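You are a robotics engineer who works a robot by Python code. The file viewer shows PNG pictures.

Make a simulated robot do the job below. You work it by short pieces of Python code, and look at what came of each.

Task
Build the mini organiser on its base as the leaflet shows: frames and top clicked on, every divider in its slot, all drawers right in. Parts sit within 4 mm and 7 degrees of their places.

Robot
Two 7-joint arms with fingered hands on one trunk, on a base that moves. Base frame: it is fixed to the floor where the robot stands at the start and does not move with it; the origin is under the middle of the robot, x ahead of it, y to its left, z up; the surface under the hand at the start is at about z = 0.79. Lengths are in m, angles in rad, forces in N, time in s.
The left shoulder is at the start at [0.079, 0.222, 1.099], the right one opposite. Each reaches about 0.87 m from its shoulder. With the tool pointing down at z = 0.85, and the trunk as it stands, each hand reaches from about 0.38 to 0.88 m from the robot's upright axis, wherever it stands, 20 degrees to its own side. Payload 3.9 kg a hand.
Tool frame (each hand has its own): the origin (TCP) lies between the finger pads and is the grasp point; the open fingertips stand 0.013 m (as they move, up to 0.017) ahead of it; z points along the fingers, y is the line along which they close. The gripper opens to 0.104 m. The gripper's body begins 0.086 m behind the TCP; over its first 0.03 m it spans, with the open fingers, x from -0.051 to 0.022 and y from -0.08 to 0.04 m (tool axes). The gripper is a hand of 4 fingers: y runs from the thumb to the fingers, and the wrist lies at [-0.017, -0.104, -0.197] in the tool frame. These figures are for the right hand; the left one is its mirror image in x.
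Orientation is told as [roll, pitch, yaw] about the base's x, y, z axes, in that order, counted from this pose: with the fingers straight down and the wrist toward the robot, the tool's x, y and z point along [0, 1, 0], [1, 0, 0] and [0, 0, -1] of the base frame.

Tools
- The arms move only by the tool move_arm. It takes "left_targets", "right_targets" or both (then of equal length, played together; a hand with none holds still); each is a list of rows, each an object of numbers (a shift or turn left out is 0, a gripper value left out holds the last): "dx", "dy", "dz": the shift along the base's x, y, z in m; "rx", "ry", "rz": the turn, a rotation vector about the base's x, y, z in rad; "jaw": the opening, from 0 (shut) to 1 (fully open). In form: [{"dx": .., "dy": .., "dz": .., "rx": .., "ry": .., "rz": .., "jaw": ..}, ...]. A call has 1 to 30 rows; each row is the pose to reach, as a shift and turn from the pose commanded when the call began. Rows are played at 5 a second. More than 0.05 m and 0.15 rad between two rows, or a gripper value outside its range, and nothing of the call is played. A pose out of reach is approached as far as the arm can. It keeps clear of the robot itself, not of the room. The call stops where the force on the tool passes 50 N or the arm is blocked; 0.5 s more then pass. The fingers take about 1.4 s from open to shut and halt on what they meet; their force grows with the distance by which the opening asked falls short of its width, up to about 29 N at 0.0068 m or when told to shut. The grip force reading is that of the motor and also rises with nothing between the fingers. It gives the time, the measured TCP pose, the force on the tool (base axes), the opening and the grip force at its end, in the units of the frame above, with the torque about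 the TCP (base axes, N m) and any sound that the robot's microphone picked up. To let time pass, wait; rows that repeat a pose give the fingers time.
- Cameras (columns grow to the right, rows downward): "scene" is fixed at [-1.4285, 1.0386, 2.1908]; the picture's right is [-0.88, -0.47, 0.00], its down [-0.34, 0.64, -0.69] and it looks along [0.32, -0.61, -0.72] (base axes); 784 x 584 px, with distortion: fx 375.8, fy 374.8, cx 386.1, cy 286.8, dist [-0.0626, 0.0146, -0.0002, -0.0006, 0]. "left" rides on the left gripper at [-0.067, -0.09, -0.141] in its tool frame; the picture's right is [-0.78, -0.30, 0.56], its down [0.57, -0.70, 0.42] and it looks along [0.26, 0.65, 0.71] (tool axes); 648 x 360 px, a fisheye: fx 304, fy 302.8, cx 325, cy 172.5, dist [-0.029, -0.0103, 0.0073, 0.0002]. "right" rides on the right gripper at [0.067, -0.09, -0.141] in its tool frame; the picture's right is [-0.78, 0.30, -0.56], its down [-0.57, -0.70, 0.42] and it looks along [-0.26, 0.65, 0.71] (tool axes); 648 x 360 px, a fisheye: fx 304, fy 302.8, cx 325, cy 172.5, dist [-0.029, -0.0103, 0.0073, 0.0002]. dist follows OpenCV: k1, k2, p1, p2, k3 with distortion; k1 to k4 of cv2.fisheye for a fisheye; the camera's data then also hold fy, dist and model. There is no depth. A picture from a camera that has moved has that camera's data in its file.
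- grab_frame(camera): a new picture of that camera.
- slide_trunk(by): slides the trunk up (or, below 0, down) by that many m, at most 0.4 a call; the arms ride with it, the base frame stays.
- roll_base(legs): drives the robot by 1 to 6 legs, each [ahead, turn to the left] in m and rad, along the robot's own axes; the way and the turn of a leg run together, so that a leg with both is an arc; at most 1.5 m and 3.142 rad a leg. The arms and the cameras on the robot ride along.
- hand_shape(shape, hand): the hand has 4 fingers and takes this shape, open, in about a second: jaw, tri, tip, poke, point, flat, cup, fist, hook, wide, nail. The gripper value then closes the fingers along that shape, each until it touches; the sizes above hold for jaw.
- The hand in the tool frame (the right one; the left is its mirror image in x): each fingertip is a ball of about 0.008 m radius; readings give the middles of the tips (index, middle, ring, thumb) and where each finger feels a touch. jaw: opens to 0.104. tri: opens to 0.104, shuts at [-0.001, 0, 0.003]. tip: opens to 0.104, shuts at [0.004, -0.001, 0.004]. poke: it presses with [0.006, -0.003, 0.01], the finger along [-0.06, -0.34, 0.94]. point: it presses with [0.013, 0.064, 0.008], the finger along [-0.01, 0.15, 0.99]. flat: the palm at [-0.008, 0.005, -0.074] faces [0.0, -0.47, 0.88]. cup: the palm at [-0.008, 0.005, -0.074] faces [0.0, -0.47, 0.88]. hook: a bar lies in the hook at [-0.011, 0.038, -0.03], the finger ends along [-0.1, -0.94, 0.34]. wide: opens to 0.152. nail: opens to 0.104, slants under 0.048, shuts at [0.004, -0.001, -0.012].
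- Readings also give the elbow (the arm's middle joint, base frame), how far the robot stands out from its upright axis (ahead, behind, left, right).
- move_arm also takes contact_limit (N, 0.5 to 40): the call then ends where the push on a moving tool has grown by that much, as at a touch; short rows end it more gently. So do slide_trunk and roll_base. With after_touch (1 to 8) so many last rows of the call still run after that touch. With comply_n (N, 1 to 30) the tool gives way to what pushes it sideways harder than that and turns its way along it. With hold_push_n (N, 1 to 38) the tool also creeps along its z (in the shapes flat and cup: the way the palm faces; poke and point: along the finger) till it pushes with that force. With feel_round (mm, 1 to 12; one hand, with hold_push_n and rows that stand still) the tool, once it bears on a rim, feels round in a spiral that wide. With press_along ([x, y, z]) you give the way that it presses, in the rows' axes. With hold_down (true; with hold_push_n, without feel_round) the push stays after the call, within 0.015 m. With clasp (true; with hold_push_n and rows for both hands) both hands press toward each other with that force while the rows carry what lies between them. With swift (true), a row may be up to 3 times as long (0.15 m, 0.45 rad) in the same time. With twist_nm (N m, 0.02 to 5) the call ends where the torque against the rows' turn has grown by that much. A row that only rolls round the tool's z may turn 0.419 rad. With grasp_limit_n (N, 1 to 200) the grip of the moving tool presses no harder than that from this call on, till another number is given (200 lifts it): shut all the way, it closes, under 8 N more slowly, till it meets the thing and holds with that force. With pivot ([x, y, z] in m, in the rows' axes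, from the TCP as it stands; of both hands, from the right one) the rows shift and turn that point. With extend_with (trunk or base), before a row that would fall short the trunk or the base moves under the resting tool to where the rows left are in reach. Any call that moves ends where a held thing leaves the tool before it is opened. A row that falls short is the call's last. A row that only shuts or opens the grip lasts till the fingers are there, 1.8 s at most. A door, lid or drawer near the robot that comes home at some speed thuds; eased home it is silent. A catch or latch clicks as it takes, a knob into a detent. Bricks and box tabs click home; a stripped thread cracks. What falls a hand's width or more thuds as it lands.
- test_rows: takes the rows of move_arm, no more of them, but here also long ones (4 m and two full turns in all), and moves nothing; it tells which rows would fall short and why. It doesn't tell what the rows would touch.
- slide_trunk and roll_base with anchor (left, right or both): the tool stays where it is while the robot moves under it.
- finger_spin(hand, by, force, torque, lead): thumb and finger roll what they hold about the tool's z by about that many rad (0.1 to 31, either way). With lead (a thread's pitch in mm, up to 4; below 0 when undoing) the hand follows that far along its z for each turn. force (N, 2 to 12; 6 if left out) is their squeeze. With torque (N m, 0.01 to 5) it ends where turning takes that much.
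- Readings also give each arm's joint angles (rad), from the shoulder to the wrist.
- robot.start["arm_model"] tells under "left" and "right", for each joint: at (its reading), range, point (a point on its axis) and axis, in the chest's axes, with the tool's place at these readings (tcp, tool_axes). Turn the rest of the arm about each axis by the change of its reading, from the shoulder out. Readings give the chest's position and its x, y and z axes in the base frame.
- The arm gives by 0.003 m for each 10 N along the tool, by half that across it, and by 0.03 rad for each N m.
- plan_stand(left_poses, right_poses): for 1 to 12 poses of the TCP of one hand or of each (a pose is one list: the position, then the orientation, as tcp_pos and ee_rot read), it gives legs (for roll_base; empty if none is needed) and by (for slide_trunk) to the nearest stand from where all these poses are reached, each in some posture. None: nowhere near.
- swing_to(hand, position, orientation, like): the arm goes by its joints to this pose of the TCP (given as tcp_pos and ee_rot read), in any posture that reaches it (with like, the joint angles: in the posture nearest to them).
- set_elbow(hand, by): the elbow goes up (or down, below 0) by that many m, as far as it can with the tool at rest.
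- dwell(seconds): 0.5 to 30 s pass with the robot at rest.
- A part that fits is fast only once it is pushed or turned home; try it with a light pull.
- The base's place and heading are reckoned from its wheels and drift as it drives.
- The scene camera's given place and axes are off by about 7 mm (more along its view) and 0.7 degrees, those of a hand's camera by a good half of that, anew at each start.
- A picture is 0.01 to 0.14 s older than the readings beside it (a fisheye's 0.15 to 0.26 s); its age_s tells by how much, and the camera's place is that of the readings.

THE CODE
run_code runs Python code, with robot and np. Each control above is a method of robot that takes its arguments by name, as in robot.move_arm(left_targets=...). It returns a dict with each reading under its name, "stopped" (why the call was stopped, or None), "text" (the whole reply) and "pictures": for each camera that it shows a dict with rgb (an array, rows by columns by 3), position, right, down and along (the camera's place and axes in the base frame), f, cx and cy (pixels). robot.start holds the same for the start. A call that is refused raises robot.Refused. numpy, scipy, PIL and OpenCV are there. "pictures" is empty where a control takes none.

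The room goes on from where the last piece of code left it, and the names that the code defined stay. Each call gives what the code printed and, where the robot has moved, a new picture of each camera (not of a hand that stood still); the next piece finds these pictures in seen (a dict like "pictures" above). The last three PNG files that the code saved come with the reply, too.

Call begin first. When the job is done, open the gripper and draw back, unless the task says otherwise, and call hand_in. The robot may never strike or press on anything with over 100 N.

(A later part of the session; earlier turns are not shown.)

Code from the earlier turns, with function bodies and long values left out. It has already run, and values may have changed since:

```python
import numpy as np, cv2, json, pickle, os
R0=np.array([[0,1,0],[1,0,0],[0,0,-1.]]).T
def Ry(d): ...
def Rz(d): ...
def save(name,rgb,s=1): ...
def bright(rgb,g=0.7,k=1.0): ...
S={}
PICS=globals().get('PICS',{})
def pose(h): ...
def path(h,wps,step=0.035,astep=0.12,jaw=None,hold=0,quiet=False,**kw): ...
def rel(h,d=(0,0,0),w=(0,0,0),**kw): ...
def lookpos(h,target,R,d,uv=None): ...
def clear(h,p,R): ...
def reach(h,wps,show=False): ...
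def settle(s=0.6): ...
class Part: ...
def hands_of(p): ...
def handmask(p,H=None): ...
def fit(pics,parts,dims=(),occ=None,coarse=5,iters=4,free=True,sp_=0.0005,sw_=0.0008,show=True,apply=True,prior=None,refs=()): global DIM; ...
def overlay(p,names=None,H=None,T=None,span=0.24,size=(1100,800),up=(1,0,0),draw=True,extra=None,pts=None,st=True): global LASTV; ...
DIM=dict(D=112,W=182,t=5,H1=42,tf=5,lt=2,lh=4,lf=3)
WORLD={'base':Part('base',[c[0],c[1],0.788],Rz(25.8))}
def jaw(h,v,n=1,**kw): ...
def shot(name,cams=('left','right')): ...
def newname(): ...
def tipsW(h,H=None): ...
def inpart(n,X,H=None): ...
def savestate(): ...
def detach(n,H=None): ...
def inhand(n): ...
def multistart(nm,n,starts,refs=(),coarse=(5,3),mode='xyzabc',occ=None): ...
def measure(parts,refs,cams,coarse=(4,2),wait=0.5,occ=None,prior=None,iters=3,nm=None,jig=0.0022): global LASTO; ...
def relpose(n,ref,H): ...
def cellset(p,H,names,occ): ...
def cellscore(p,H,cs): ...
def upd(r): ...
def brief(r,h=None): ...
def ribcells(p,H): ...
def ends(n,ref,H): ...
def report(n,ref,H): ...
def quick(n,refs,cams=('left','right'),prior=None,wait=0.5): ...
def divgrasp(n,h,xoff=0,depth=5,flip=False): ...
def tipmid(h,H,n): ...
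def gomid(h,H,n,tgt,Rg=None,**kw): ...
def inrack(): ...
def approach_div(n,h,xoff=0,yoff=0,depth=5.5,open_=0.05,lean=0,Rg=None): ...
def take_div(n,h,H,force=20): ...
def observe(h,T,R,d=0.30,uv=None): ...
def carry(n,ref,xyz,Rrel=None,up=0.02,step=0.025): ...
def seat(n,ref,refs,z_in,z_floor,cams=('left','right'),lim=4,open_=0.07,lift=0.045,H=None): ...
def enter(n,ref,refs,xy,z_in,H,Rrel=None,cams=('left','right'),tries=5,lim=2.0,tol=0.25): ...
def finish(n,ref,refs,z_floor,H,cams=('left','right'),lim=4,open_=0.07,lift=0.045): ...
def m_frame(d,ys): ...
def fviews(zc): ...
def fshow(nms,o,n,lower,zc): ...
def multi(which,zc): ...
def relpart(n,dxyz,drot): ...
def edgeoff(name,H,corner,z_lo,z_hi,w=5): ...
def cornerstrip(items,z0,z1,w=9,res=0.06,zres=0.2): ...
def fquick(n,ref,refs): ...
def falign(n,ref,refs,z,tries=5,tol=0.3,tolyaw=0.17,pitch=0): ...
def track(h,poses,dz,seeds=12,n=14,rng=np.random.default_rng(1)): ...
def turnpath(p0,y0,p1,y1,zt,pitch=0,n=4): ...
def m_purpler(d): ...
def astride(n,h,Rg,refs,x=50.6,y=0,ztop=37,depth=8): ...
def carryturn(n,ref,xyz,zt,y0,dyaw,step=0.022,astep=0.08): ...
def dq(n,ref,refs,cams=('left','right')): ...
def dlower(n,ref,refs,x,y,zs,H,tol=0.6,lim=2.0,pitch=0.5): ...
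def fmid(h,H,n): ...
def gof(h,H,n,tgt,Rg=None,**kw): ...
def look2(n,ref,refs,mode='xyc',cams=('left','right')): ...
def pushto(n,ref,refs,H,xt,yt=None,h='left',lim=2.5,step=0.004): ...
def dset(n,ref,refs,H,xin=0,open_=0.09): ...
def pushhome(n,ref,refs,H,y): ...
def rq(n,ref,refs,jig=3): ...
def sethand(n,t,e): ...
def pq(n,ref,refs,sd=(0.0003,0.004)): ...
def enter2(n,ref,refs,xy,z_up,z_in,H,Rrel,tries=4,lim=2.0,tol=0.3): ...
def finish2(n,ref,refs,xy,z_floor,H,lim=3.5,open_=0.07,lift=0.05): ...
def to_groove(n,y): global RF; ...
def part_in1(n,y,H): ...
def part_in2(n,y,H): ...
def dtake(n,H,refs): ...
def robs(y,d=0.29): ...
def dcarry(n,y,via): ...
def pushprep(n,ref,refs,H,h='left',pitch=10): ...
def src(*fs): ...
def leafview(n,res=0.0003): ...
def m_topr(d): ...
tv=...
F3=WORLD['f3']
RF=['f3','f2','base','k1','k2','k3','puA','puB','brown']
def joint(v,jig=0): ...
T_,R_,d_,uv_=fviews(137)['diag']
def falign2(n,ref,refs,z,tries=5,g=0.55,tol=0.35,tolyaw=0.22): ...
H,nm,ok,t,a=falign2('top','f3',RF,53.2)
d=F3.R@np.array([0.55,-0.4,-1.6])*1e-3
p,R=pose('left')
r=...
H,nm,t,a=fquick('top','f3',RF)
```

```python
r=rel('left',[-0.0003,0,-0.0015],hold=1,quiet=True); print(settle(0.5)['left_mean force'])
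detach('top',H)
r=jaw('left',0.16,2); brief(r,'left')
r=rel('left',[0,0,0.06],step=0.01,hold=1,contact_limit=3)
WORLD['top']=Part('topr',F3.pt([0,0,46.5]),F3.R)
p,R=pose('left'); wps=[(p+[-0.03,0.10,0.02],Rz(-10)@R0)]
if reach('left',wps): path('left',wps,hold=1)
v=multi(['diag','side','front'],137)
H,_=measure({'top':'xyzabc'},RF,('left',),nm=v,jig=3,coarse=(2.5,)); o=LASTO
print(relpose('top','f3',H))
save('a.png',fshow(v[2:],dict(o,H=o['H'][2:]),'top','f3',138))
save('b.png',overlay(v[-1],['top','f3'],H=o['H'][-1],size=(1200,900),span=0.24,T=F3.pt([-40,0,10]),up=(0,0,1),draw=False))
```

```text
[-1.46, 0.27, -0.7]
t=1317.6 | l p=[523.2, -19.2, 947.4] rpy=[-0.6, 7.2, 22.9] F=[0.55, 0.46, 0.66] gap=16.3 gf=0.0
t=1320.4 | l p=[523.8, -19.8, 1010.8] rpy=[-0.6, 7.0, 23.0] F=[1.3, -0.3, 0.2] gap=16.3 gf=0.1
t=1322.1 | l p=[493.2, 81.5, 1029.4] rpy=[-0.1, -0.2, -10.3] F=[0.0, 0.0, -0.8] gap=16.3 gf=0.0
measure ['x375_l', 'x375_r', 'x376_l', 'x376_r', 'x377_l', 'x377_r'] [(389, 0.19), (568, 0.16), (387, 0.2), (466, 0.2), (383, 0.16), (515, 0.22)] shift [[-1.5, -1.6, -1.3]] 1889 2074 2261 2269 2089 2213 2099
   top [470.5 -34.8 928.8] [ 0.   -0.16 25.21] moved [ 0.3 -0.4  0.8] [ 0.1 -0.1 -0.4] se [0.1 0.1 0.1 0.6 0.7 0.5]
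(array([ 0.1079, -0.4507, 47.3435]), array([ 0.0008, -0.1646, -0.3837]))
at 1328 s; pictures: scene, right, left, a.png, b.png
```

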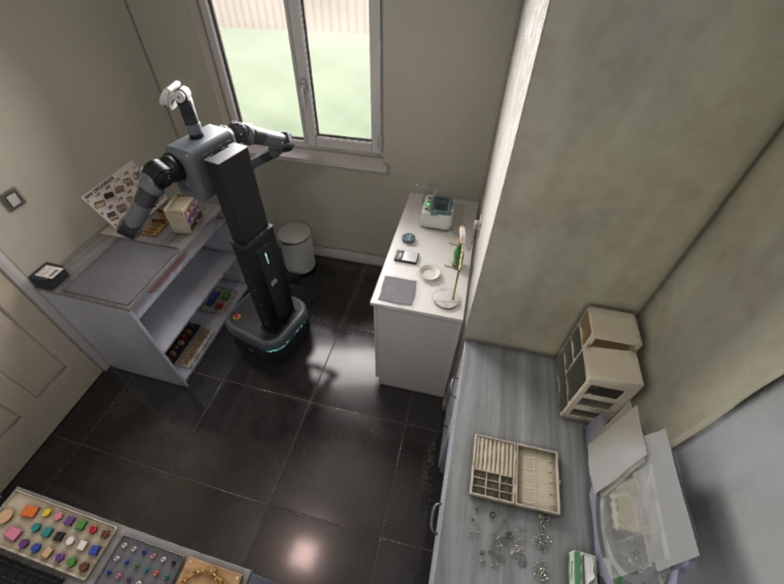

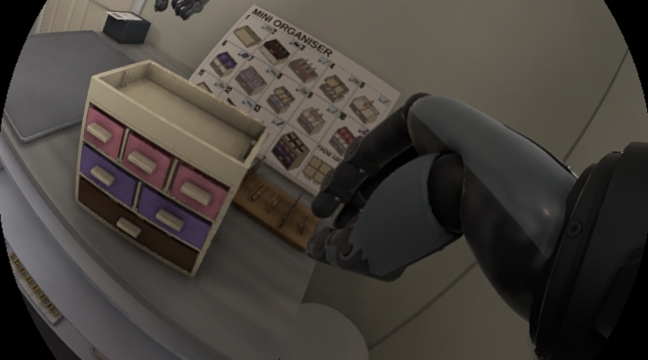

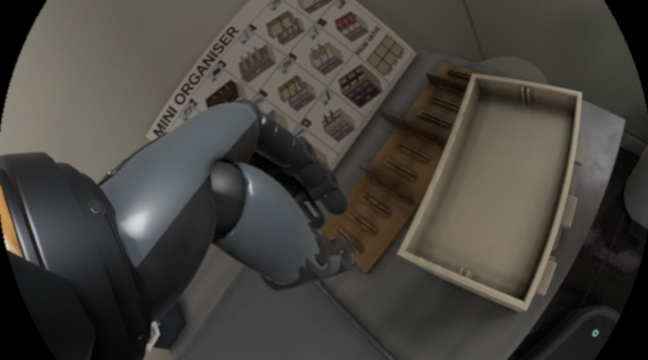

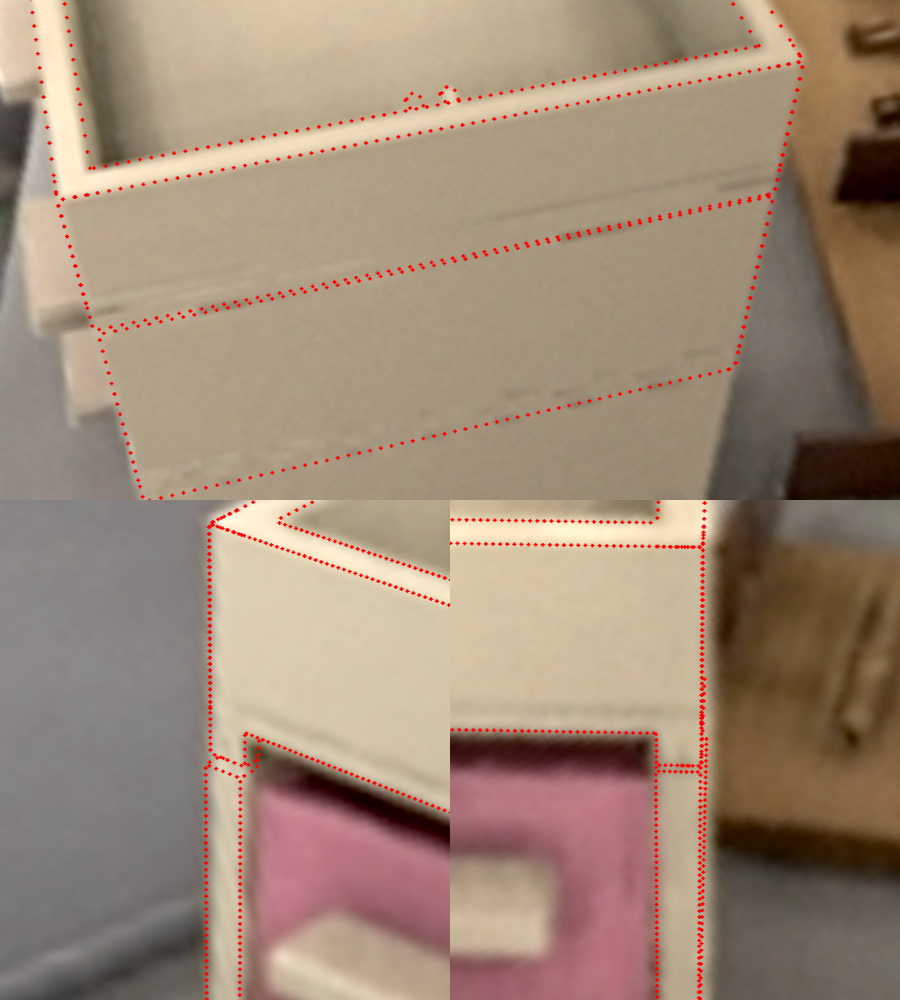

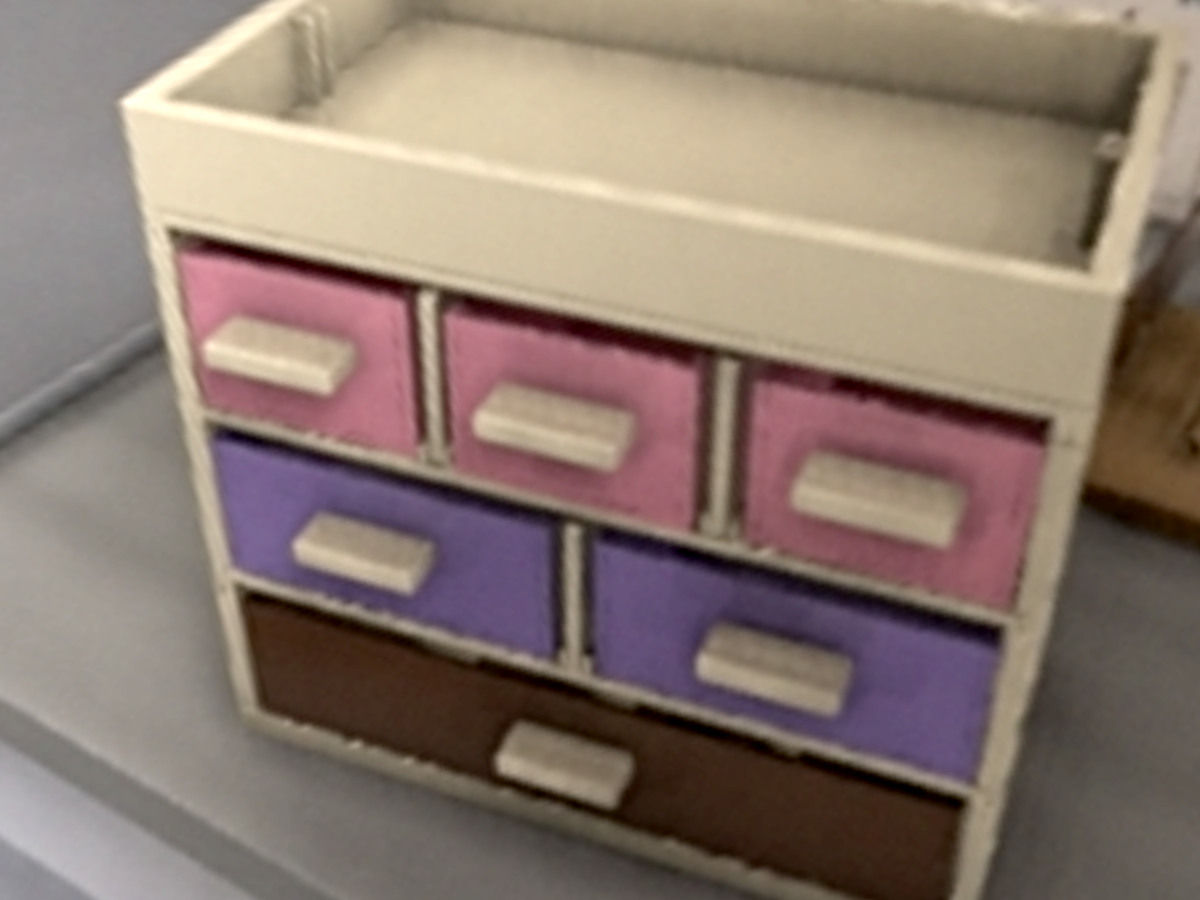

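```python
savestate()
o=fit(v+tv[1:]*0,{'top':'xyzabc'},dims=('tc','trp','trz'),refs=[],coarse=0,iters=4,sp_=0.001,sw_=0.0013,apply=False,free=True)
Hh=LASTO['H']
TP=WORLD['top']
ims=[]
for i in (1,3,5,0):
    ims.append(np.hstack([overlay(v[i],['top'],H=Hh[i],size=(390,390),span=0.04,T=TP.pt([0,s*82,20]),up=(0,0,1),draw=dr) for s in(1,-1) for dr in(False,True)]))
save('a.png',np.vstack(ims[:3]+[ims[3]])[:1560])
print([ (n,WORLD[n]) for n in ('d4','d7','d10','rack')])
pg,Rg=divgrasp('d7','left')
pick=[(pg+[0,0,0.19],Rg),(pg+[0,0,0.05],Rg),(pg,Rg)]
for dz in(0.08,0.12,0.16):
    print(dz,[(r[0],np.round(r[1],1),np.round(r[2],1)) for r in track('left',pick,dz)[:3]])
for yaw in(25.2,-154.8):
  plc=[(pg+[-0.03,0,0.21],Rg),(TP.pt([20,0,100]),Rz((yaw-76)/2)@R0),(TP.pt([0,0,100]),Rz(yaw)@R0),(TP.pt([0,0,30]),Rz(yaw)@R0)]
  for dz in(0.2,0.28):
    print(yaw,dz,[(r[0],np.round(r[1],1),np.round(r[2],1)) for r in track('left',plc,dz)[:3]])
print(S['left_joint angles'])
```

```text
top topr t=[470.9 -34.8 929.5] rpy=[ 0.09  0.04 25.16] d [ 0.4 -0.   0.7 -0.1  3.8 -0.8] se [0.3 0.2 0.3 0.8 0.9 0.7]
{'tc': '2.61+-0.12', 'trp': '5.22+-0.16', 'trz': '25.37+-0.94'}
pics [(359, 0.19), (286, 0.21), (362, 0.13), (308, 0.2), (355, 0.11), (220, 0.16)] hand shift [2.1, 1.6, 0.5, 2.5, 0.9, 1.6]
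[('d4', bs t=[639.9  49.5 800.2] rpy=[ 0.    0.   13.77]), ('d7', bl t=[662.4 -43.8 800.1] rpy=[ 0.    0.   13.68]), ('d10', bs t=[ 685.1 -137.   800.1] rpy=[ 0.   0.  13.7]), ('rack', rack t=[654.  -12.8 791.9] rpy=[ 0.    0.   13.62])]
0.08 [(np.float64(0.622), array([ 1.2,  0.4, -0.6,  1.2,  1.3, -1.4, -0.5]), array([ 1.1,  0.3, -0.9,  1. ,  1.4, -1. , -0.7])), (np.float64(0.617), array([ 1.7,  0.6, -1.9,  0.9, -0.4,  0.9,  2.1]), array([ 1.4,  0.4, -1.8,  0.7, -0.5,  0.8,  1.9])), (np.float64(0.507), array([ 1.2,  0.3, -0.4,  0.8, -1.9,  1.4,  2.3]), array([ 1.1,  0.2, -0.6,  0.5, -1.8,  1.1,  2. ]))]
0.12 [(np.float64(0.71), array([ 1.4,  0.5, -1.1,  1.2,  1.7, -1.1, -0.5]), array([ 1.2,  0.3, -1.2,  0.9,  1.7, -0.9, -0.8])), (np.float64(0.574), array([ 1.1,  0.2, -0.5,  1.2,  1.1, -1.4, -0.6]), array([ 1. ,  0.2, -0.8,  0.9,  1.3, -1. , -0.8])), (np.float64(0.334), array([ 1.3,  0.4, -0.9,  0.8, -1.5,  1.2,  2.2]), array([ 1.1,  0.2, -1. ,  0.4, -1.4,  1. ,  1.9]))]
0.16 [(np.float64(0.568), array([ 1.2,  0.5, -1. ,  1.2,  1.5, -1.1, -0.5]), array([ 1.1,  0.2, -1.1,  0.6,  1.6, -0.9, -0.9])), (np.float64(0.485), array([ 1. ,  0.1, -0.4,  1.1,  1. , -1.4, -0.6]), array([ 1. ,  0.1, -0.7,  0.6,  1.3, -1. , -1. ])), (np.float64(0.188), array([ 1.5,  0.5, -1.6,  0.8, -0.8,  0.9,  2.1]), array([ 1.3,  0.1, -2.4,  0.2,  0.2,  0.8,  1.6]))]
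25.2 0.2 [(np.float64(0.291), array([ 1.5,  0.7, -1.5,  1.4,  1.9, -0.8, -0.5]), array([ 1.6,  0.5, -1.9,  2. ,  0.9, -1.5,  2.5])), (np.float64(0.178), array([ 1.1,  0.5, -0.8,  1.4,  1.3, -1.2, -0.4]), array([ 1.5,  0.5, -1.8,  2. ,  0.8, -1.6,  2.4])), (np.float64(0.082), array([ 2.1,  0.3, -2.5,  1.1, -2.7, -0.7, -1.4]), array([ 1.9,  0.4, -1.9,  1.7, -1.9,  1.2, -0.9]))]
25.2 0.28 [(np.float64(0.21), array([ 1.2,  0.5, -1.3,  1.3,  1.6, -0.8, -0.5]), array([ 1.1,  0.4, -1.7,  1.8,  0.5, -1.6,  2.3])), (np.float64(0.197), array([ 0.9,  0.2, -0.6,  1.2,  1. , -1.2, -0.6]), array([ 0.3,  0. , -1. ,  1.6, -0.4, -1.6,  1.4])), (np.float64(-0.437), array([ 1.1,  0.4, -1.1,  0.8, -1.4,  0.9,  2.2]), array([-1.2, -0.4, -0.8,  2.3, -2.9,  1. ,  3. ]))]
-154.8 0.2 [(np.float64(0.568), array([ 1.5,  0.6, -1.7,  1. , -0.8,  0.8,  2.1]), array([ 1.4,  0.5, -1.7,  1.1, -0.8,  1.4,  1.1])), (np.float64(0.507), array([ 1.4,  0.6, -1.3,  1.4,  1.8, -0.9, -0.4]), array([ 1.3,  0.5, -1.4,  1.4,  2.1, -1.4, -1.6])), (np.float64(0.462), array([ 1.1,  0.5, -1. ,  1.4,  1.5, -1.1, -0.4]), array([ 1.3,  0.5, -1.3,  1.4,  2. , -1.4, -1.6]))]
-154.8 0.28 [(np.float64(0.593), array([ 1.3,  0.6, -1.5,  1.3,  1.8, -0.7, -0.5]), array([ 1.2,  0.4, -1.4,  1.2,  2. , -1.4, -1.8])), (np.float64(0.538), array([ 1.1,  0.5, -1.1,  1.3,  1.5, -0.9, -0.5]), array([ 1.2,  0.4, -1.4,  1.2,  1.9, -1.4, -1.7])), (np.float64(0.517), array([ 1.1,  0.4, -1.2,  0.8, -1.3,  0.9,  2.1]), array([ 1.2,  0.3, -1.5,  0.8, -1.1,  1.4,  1. ]))]
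[0.356, 0.74, -0.881, 2.183, 0.208, -1.358, 0.991]
at 1328 s; pictures: a.png
```

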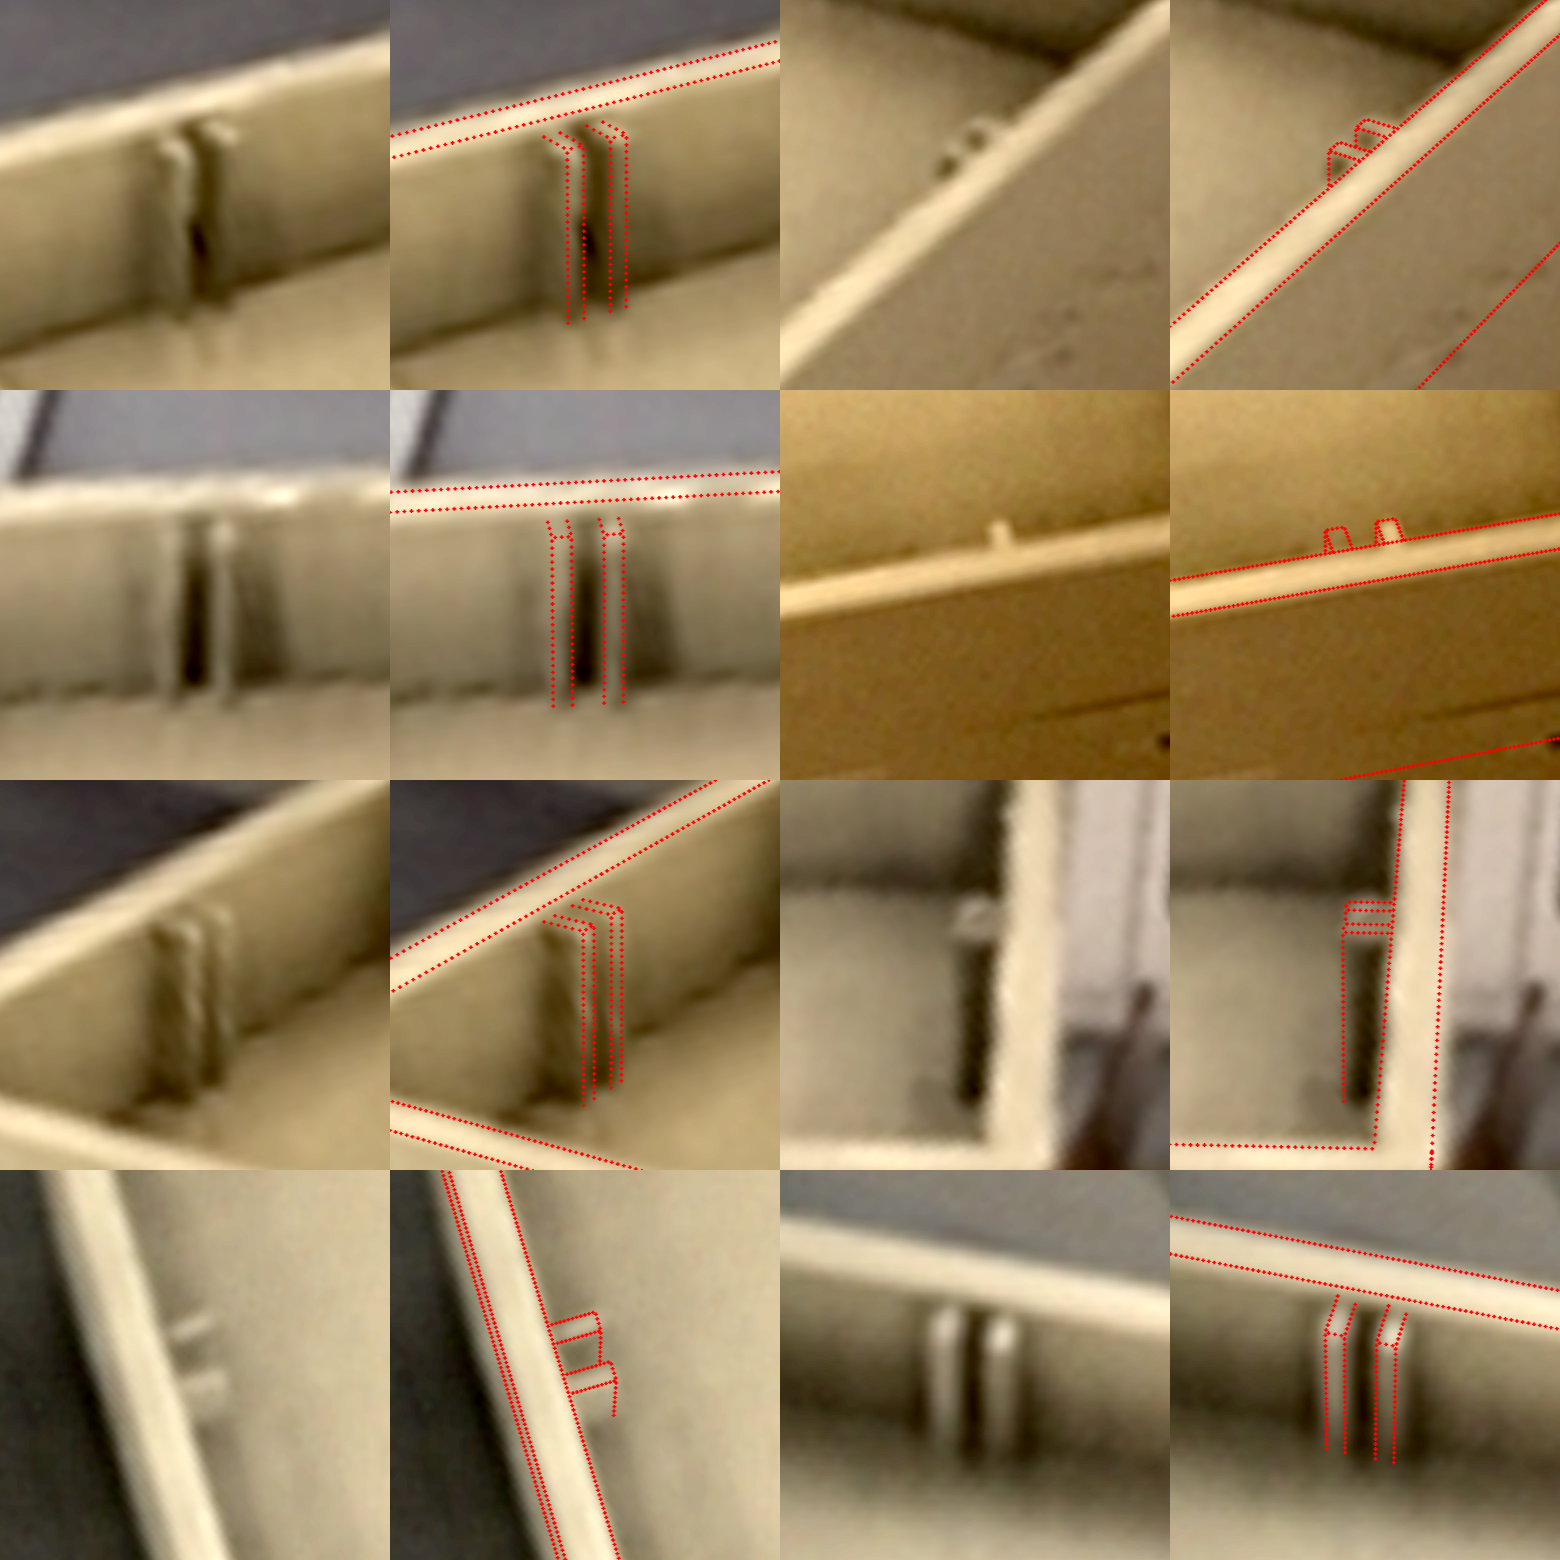

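```python
DIM['trz']=25.8
pR,RR=pose('right'); wr=[(np.array([0.42,-0.27,1.04]),Rz(45)@Ry(-20)@R0)]
if reach('right',wr): path('right',wr,hold=1,quiet=True)
wps=[([0.57,0.08,1.04],Rz(-76)@R0)]; assert reach('left',wps); path('left',wps,hold=1)
r=upd(robot.slide_trunk(by=-0.15,anchor='both')); brief(r); print(S['chest position'],S['left_joint angles'],S['right_joint angles'])
r=upd(robot.hand_shape(shape='tri',hand='left')); r=jaw('left',0.06,2); brief(r,'left')
pg,Rg=divgrasp('d7','left'); print([clear('left',pg+[0,0,z],Rg) for z in(0,0.1,0.2)])
print(reach('left',[(pg+[0,0,0.2],Rg),(pg,Rg)]))
```

```text
t=1332.2 | l p=[567.9, 79.1, 1040.0] rpy=[0.1, -0.1, -75.7] F=[0.2, -0.7, 0.2] gap=16.3 gf=0.0
t=1335.0 | l p=[569.6, 79.4, 1040.0] rpy=[0.1, 0.1, -75.6] F=[0.6, 0.4, 0.2] gap=16.3 gf=0.1 | r p=[420.3, -268.1, 1038.4] rpy=[0.1, -20.0, 44.6] F=[-0.7, 0.4, 0.1] gap=7.3 gf=0.1
[-0.0002, -0.0001, 1.2196] [0.948, 0.937, -0.702, 1.857, 1.583, -1.26, -0.356] [-0.979, 1.497, 0.621, 2.173, -0.771, 0.522, 2.03]
t=1338.5 | l p=[569.3, 79.0, 1038.5] rpy=[0.1, 0.1, -75.6] F=[0.09, 0.08, 0.09] gap=6.6 gf=0.1
[(np.float64(0.06240927449078213), np.float64(0.8114797100808496)), (np.float64(0.10930057408040626), np.float64(0.9114797100808496)), (np.float64(0.15619187367003046), np.float64(1.0114797100808497))]
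True
at 1338 s; pictures: scene, right, left
```

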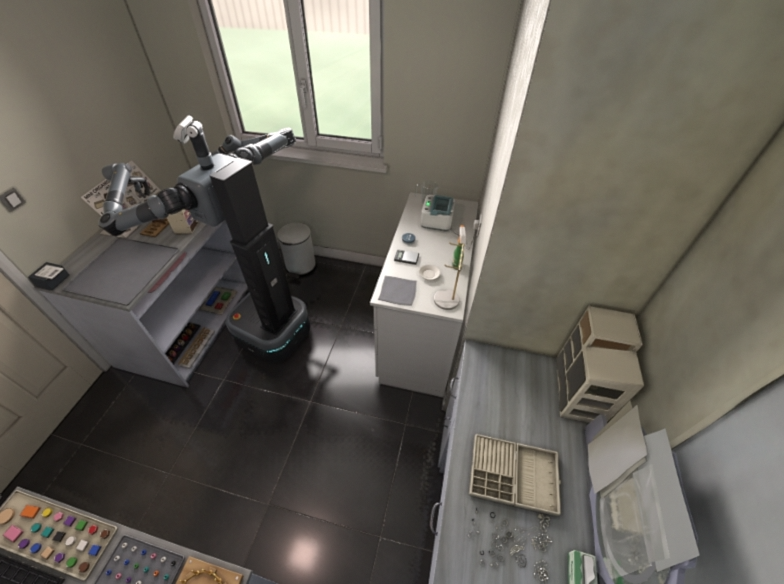

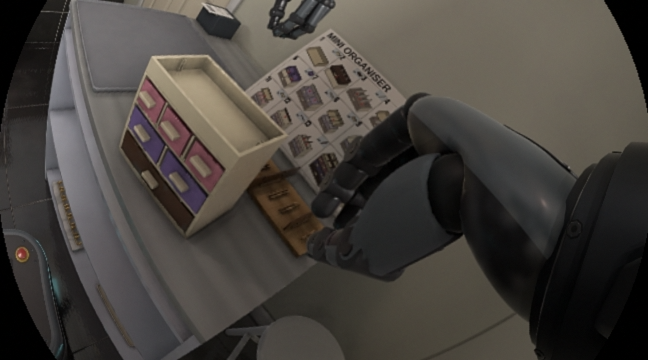

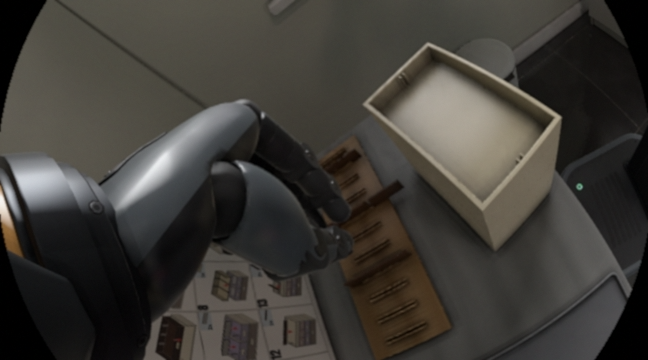

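```python
H,nm,refs=approach_div('d7','left',0,0,depth=6,open_=0.055)
print(refs,np.round(inpart('d7',tipsW('left',H)),1))
save('a.png',overlay(nm,['d7','rack'],H=H,span=0.2,size=(1000,700)))
```

```text
locate x378_l 272 rms 0.26 shift [ 0.8 -0.7 -0.6] [ 0.09  0.04 -0.01] 97 97
locate x379_l 275 rms 0.22 shift [ 1.2 -0.7 -1.6] [0.03 0.05 0.18] 99 99
  mid [ 0.2792  0.0697 34.8877] gap 0.0066
t=1346.6 | l p=[660.2, -42.5, 825.3] rpy=[0.2, -0.1, -76.7] F=[0.1, -0.4, 1.0] gap=6.6 gf=0.0
locate x380_l 278 rms 0.22 shift [ 1.1 -2.3 -1.9] [0.08 0.1  0.16] 105 66
  mid [-0.6323 -0.3441 19.4734]
['d7', 'd10', 'd4', 'rack'] [[ -9.9 -11.7  19.1]
 [  9.7 -11.7  18.6]
 [ 28.8   6.   77.8]
 [ -1.2  11.   20.1]]
at 1347 s; pictures: scene, left, a.png
```

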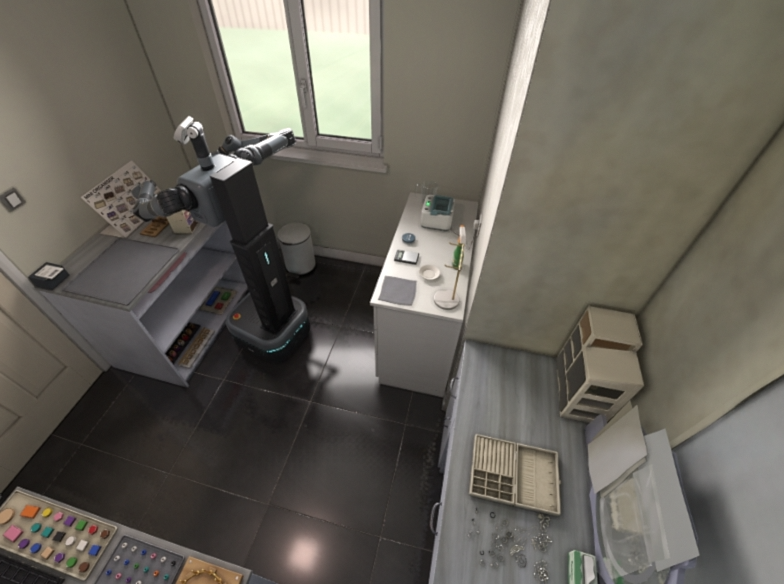

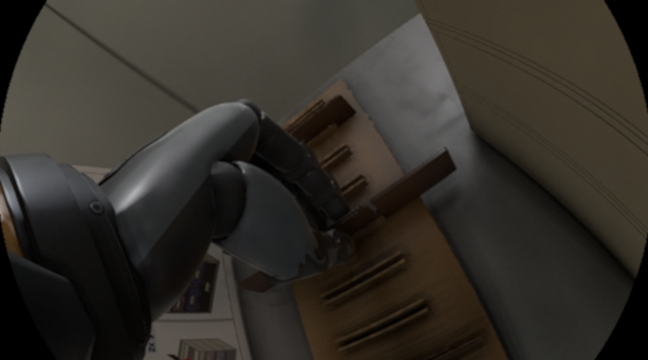

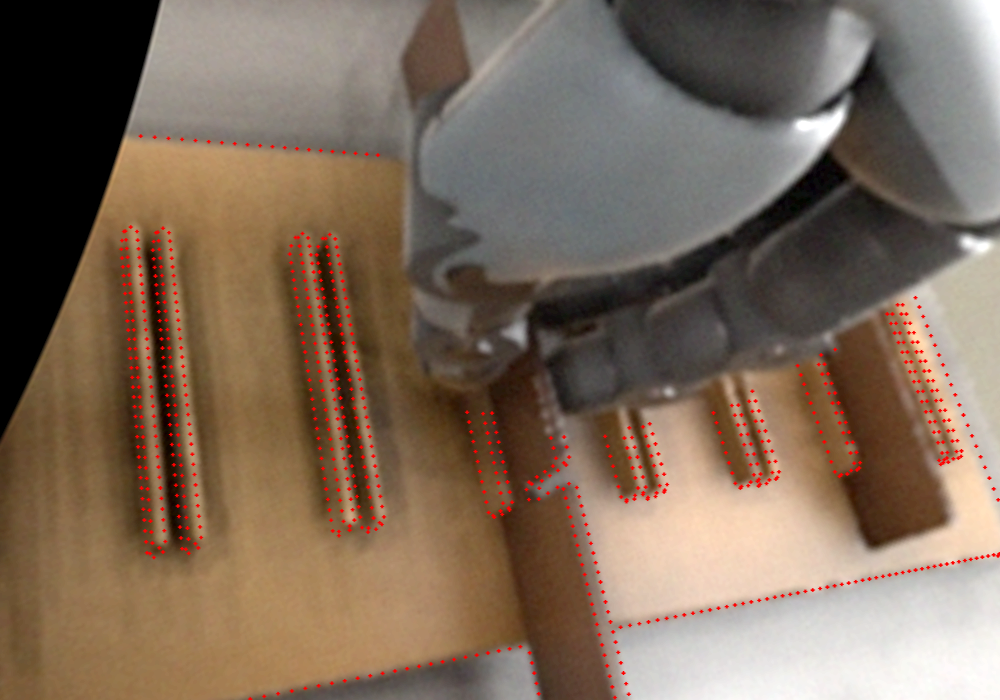

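```python
ok=take_div('d7','left',H); print(ok,inhand('d7'))
if ok:
    p0,Rn=pose('left'); wps=[(np.array([p0[0],p0[1],1.02]),Rn),(np.array([0.58,0.0,1.03]),Rz(-20)@Rn)]; assert reach('left',wps); path('left',wps,step=0.025,hold=1)
    r=upd(robot.slide_trunk(by=0.13,anchor='both')); brief(r); print(S['chest position'],S['left_joint angles'],S['right_joint angles'])
    carry('d7','top',[0,0,42],Rz(-90),up=0.03,step=0.02); print(S['left_joint angles'])
    TP=WORLD['top']; T_=TP.pt([0,-10,35]); R_=Rz(62)@Ry(-14)@R0
    po=lookpos('right',T_,R_,0.28,(215,160)); print(po,inpart('top',po),reach('right',[(po,R_)]))
```

```text
t=1348.6 | l p=[660.4, -42.9, 825.5] rpy=[0.2, -0.1, -76.7] F=[0.09, 0.04, 0.13] gap=2.0 gf=9.4 | touch [[-6, 1, 4], [12, 0, 3], None, [0, -2, 1]]
t=1349.8 | l p=[660.2, -44.1, 838.3] rpy=[0.2, -0.1, -76.6] F=[-0.5, 0.2, 0.7] gap=2.0 gf=9.7 | touch [[-8, 1, 3], [10, 1, 3], None, [0, -2, 2]]
t=1351.8 | l p=[661.5, -43.0, 883.6] rpy=[0.2, -0.1, -76.7] F=[0.14, -0.32, 0.29] gap=0.0 gf=20.3 | touch [[-6, 1, 4], [12, 1, 3], None, [0, -2, 2]]
True t=[ 1.2 -0.7 23.3] R=[180.   -0.1  -0.2]
t=1354.5 | l p=[580.4, -1.0, 1030.1] rpy=[0.1, 0.2, -96.4] F=[-0.1, 0.5, -0.3] gap=0.6 gf=20.1 | touch [[-7, 1, 3], [10, 1, 3], None, [1, -2, 2]]
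t=1356.9 | l p=[579.2, -0.7, 1027.4] rpy=[-0.1, 0.1, -96.4] F=[0.3, -0.6, 0.3] gap=0.7 gf=20.0 | touch [[-7, 1, 3], [11, 1, 3], None, [0, -3, 2]] | r p=[420.4, -269.1, 1037.7] rpy=[-0.3, -19.8, 44.9] F=[0.5, 0.2, -0.6] gap=7.3 gf=0.1
[-0.0003, -0.0008, 1.3456] [0.967, 0.585, -0.899, 1.466, 1.566, -1.218, -0.84] [-0.592, 1.419, -0.059, 2.059, -0.737, 0.36, 1.689]
t=1359.9 | l p=[470.5, -35.1, 994.3] rpy=[0.2, 0.0, -155.1] F=[-0.4, 0.2, 0.0] gap=0.6 gf=20.2 | touch [[-6, 1, 2], [11, 2, 3], None, [-1, -2, 2]]
[1.023, 0.391, -1.031, 1.403, 1.71, -1.641, -1.588]
[ 0.5091 -0.1526  1.0448] [ -14.907  -123.0589  116.0058] True
at 1360 s; pictures: scene, left
```

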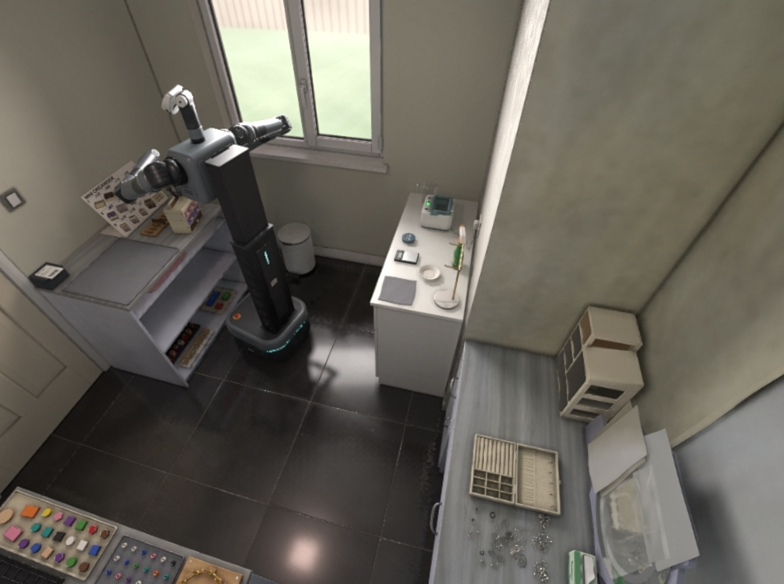

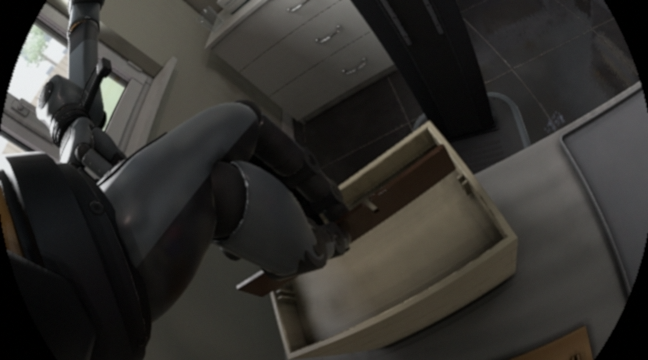

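```python
observe('right',T_,R_,0.29)
RF=['top','f3','k1','k2','k3']
settle(0.8); nm=shot(newname())
multistart(nm,'d7',[([a,b,c],np.array([0,0,0.003])) for a,b,c in [(0,0,0),(0,0,3),(0,0,-3),(0,2,0),(0,-2,0)]],refs=RF)
H,nm=measure({'d7':'xyzabc'},RF,('left','right'),nm=nm,jig=4); print(inhand('d7')); t,a,E=report('d7','top',H)
save('a.png',np.vstack([overlay(n,['d7','top'],H=H,span=0.21,size=(1400,700),T=TP.pt([0,0,38]),up=(0,0,1)) for n in nm]))
```

```text
multistart [(269, [0, -2, 0]), (269, [0, 0, 0]), (269, [0, 2, 0]), (266, [0, 0, 3]), (183, [0, 0, -3])]
measure ['x381_l', 'x381_r'] [(585, 0.24), (470, 0.19)] shift [[1.1, -0.2, -0.9], [-1.9, -0.5, -0.1]] 637 639 592 639 569 633 620 597
   d7 [473.9 -35.2 967.2] [  4.04  -0.25 -63.44] moved [0. 0. 0.] [-0.1  0.   0. ] se [0.1 0.1 0.2 4.4 2.3 1.7]
t=[ 0.9 -0.5 26.2] R=[-176.2   -0.1   -1.7]
   rel [ 3.01 -1.8  38.37] [  3.87  -0.24 -88.65] ends [ 1.02 82.27 38.01] [  4.99 -85.87  38.73]
at 1362 s; pictures: scene, right, a.png
```

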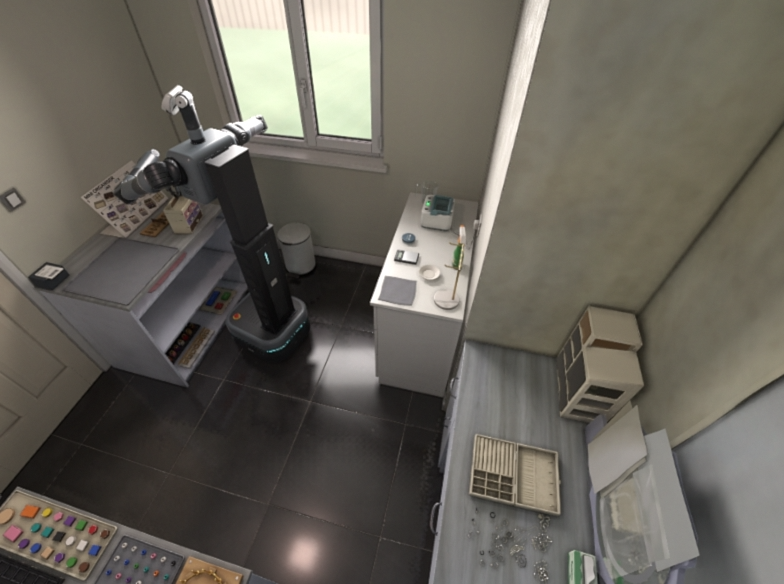

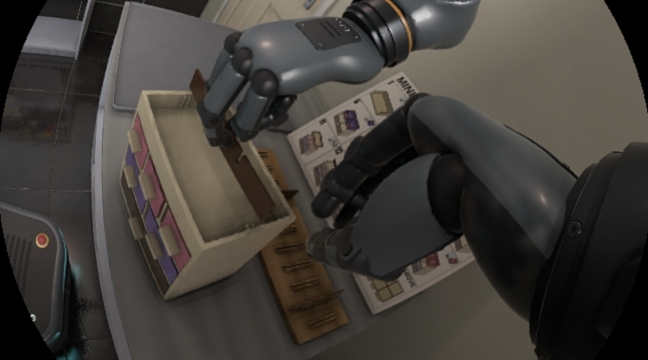

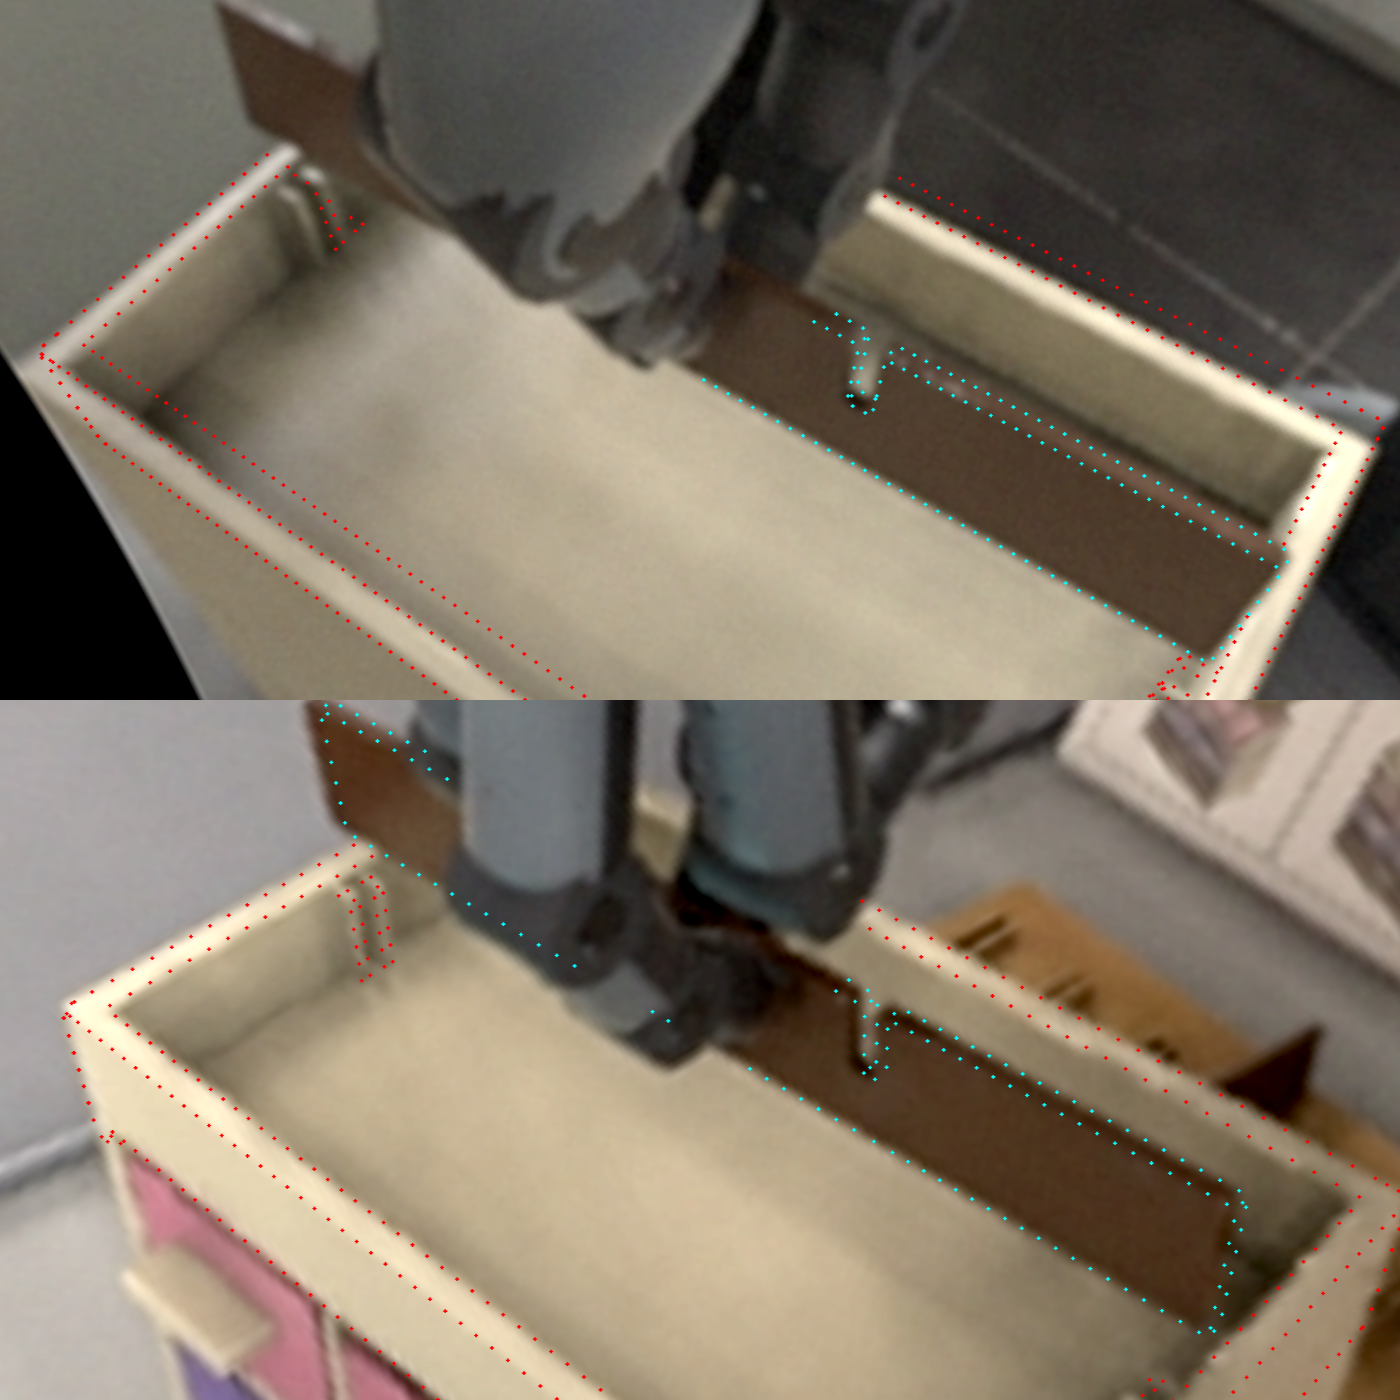

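```python
POLY_L=np.array([(0,148),(60,152),(100,176),(165,128),(232,97),(262,104),(303,138),(334,180),(357,212),(358,256),(332,269),(306,278),(280,281),(260,273),(214,246),(175,300),(152,335),(150,360),(0,360)])
if 'handmask0' not in globals(): handmask0=handmask
def handmask(p,H=None):
    m=handmask0(p,H)
    if p['cam']=='left' and 'S' in p and p['S']['left_shape']=='tri' and p['S']['left_finger_gap']<0.004:
        a=np.zeros((360,648),np.uint8); cv2.fillPoly(a,[POLY_L.astype(np.int32)],1)
        m=m.copy(); m[245:340,215:340]=a[245:340,215:340]>0; m|=a>0
    return m
im=bright(PICS[nm[0]]['rgb'],0.6).copy(); m=handmask(PICS[nm[0]]); im2=cv2.resize(im,None,fx=2,fy=2,interpolation=cv2.INTER_CUBIC)
cs,_=cv2.findContours(cv2.resize(m.astype(np.uint8),None,fx=2,fy=2,interpolation=cv2.INTER_NEAREST),cv2.RETR_LIST,cv2.CHAIN_APPROX_NONE); cv2.drawContours(im2,cs,-1,(0,255,0),1); save('b.png',im2)
OFF={'left':np.zeros(3),'right':np.zeros(3)}
def preshift(nm,h,d):
    for n in nm:
        p=PICS[n]
        if p['cam']==h: p['position']=p['position']+d
        elif 'other' in p: p['other']=(p['other'][0]+d,p['other'][1])
def bestloc(nm,h,refs,amp=0.002):
    n=[x for x in nm if PICS[x]['cam']==h][0]; p0=PICS[n]['position'].copy(); res=[]; cs=None
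    for d in [(0,0,0)]+[np.array(x)*amp for x in [(1,0,0),(-1,0,0),(0,1,0),(0,-1,0),(0,0,1),(0,0,-1),(-1,-1,-1),(1,1,1)]]:
        PICS[n]['position']=p0+np.array(d); o=fit([n],{},refs=refs,coarse=[3,2],iters=3,show=False,sp_=0.0015,sw_=0.0013)
        Hh=o['H'][0]
        if cs is None: cs=cellset(PICS[n],Hh,refs[:1],None)
        PICS[n]['position']=p0; res.append((cellscore(PICS[n],Hh,cs),Hh[h][0]-hands_of(PICS[n])[h][0]))
    res.sort(key=lambda r:-r[0]); print(h,[(round(r[0]),np.round(r[1]*1000,1).tolist()) for r in res[:9:2]])
    preshift(nm,h,res[0][1]); OFF[h]=OFF[h]+res[0][1]; return res[0][1]
bestloc(nm,'left',RF); bestloc(nm,'right',RF)
sethand('d7',[1.2,-0.7,23.3],[180,0,0])
multistart(nm,'d7',[([a,b,c],np.array([0,0,0.003])) for a,b,c in [(0,0,0),(0,0,3),(0,0,-3),(0,2,0),(0,-2,0)]],refs=RF)
H,nm=measure({'d7':'xyzabc'},RF,('left','right'),nm=nm,jig=4); print(inhand('d7')); t,a,E=report('d7','top',H)
save('a.png',np.vstack([overlay(n,['d7','top'],H=H,span=0.23,size=(1400,750),T=TP.pt([0,0,35]),up=(0,0,1)) for n in nm]))
```

```text
left [(276, [-3.0, -2.2, -0.6]), (259, [2.8, -0.6, 6.2]), (243, [1.2, -0.2, -0.8]), (243, [1.1, -0.2, -0.8]), (243, [1.1, -0.2, -0.9])]
right [(219, [-1.9, -0.5, 0.0]), (219, [-1.9, -0.5, -0.0]), (219, [-1.9, -0.5, -0.1]), (218, [-1.9, -0.5, -0.1]), (117, [2.2, 1.4, 0.6])]
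multistart [(312, [0, 0, 3]), (312, [0, 0, -3]), (312, [0, 2, 0]), (312, [0, 0, 0]), (311, [0, -2, 0])]
measure ['x381_l', 'x381_r'] [(574, 0.19), (465, 0.19)] shift [[-0.0, 0.0, 0.0], [-0.0, 0.0, -0.1]] 716 716 716 716 619 682 716 716
   d7 [471.4 -36.7 970.6] [  4.88  -0.23 -63.42] moved [0. 0. 0.] [ 0. -0.  0.] se [0.1 0.1 0.1 2.9 1.6 1. ]
t=[ 1.2 -2.2 23.1] R=[-175.3   -0.    -1.6]
   rel [ 0.13 -2.08 41.76] [  4.71  -0.23 -88.63] ends [-1.88 81.99 41.43] [  2.15 -86.15  42.09]
at 1362 s; pictures: b.png, a.png
```

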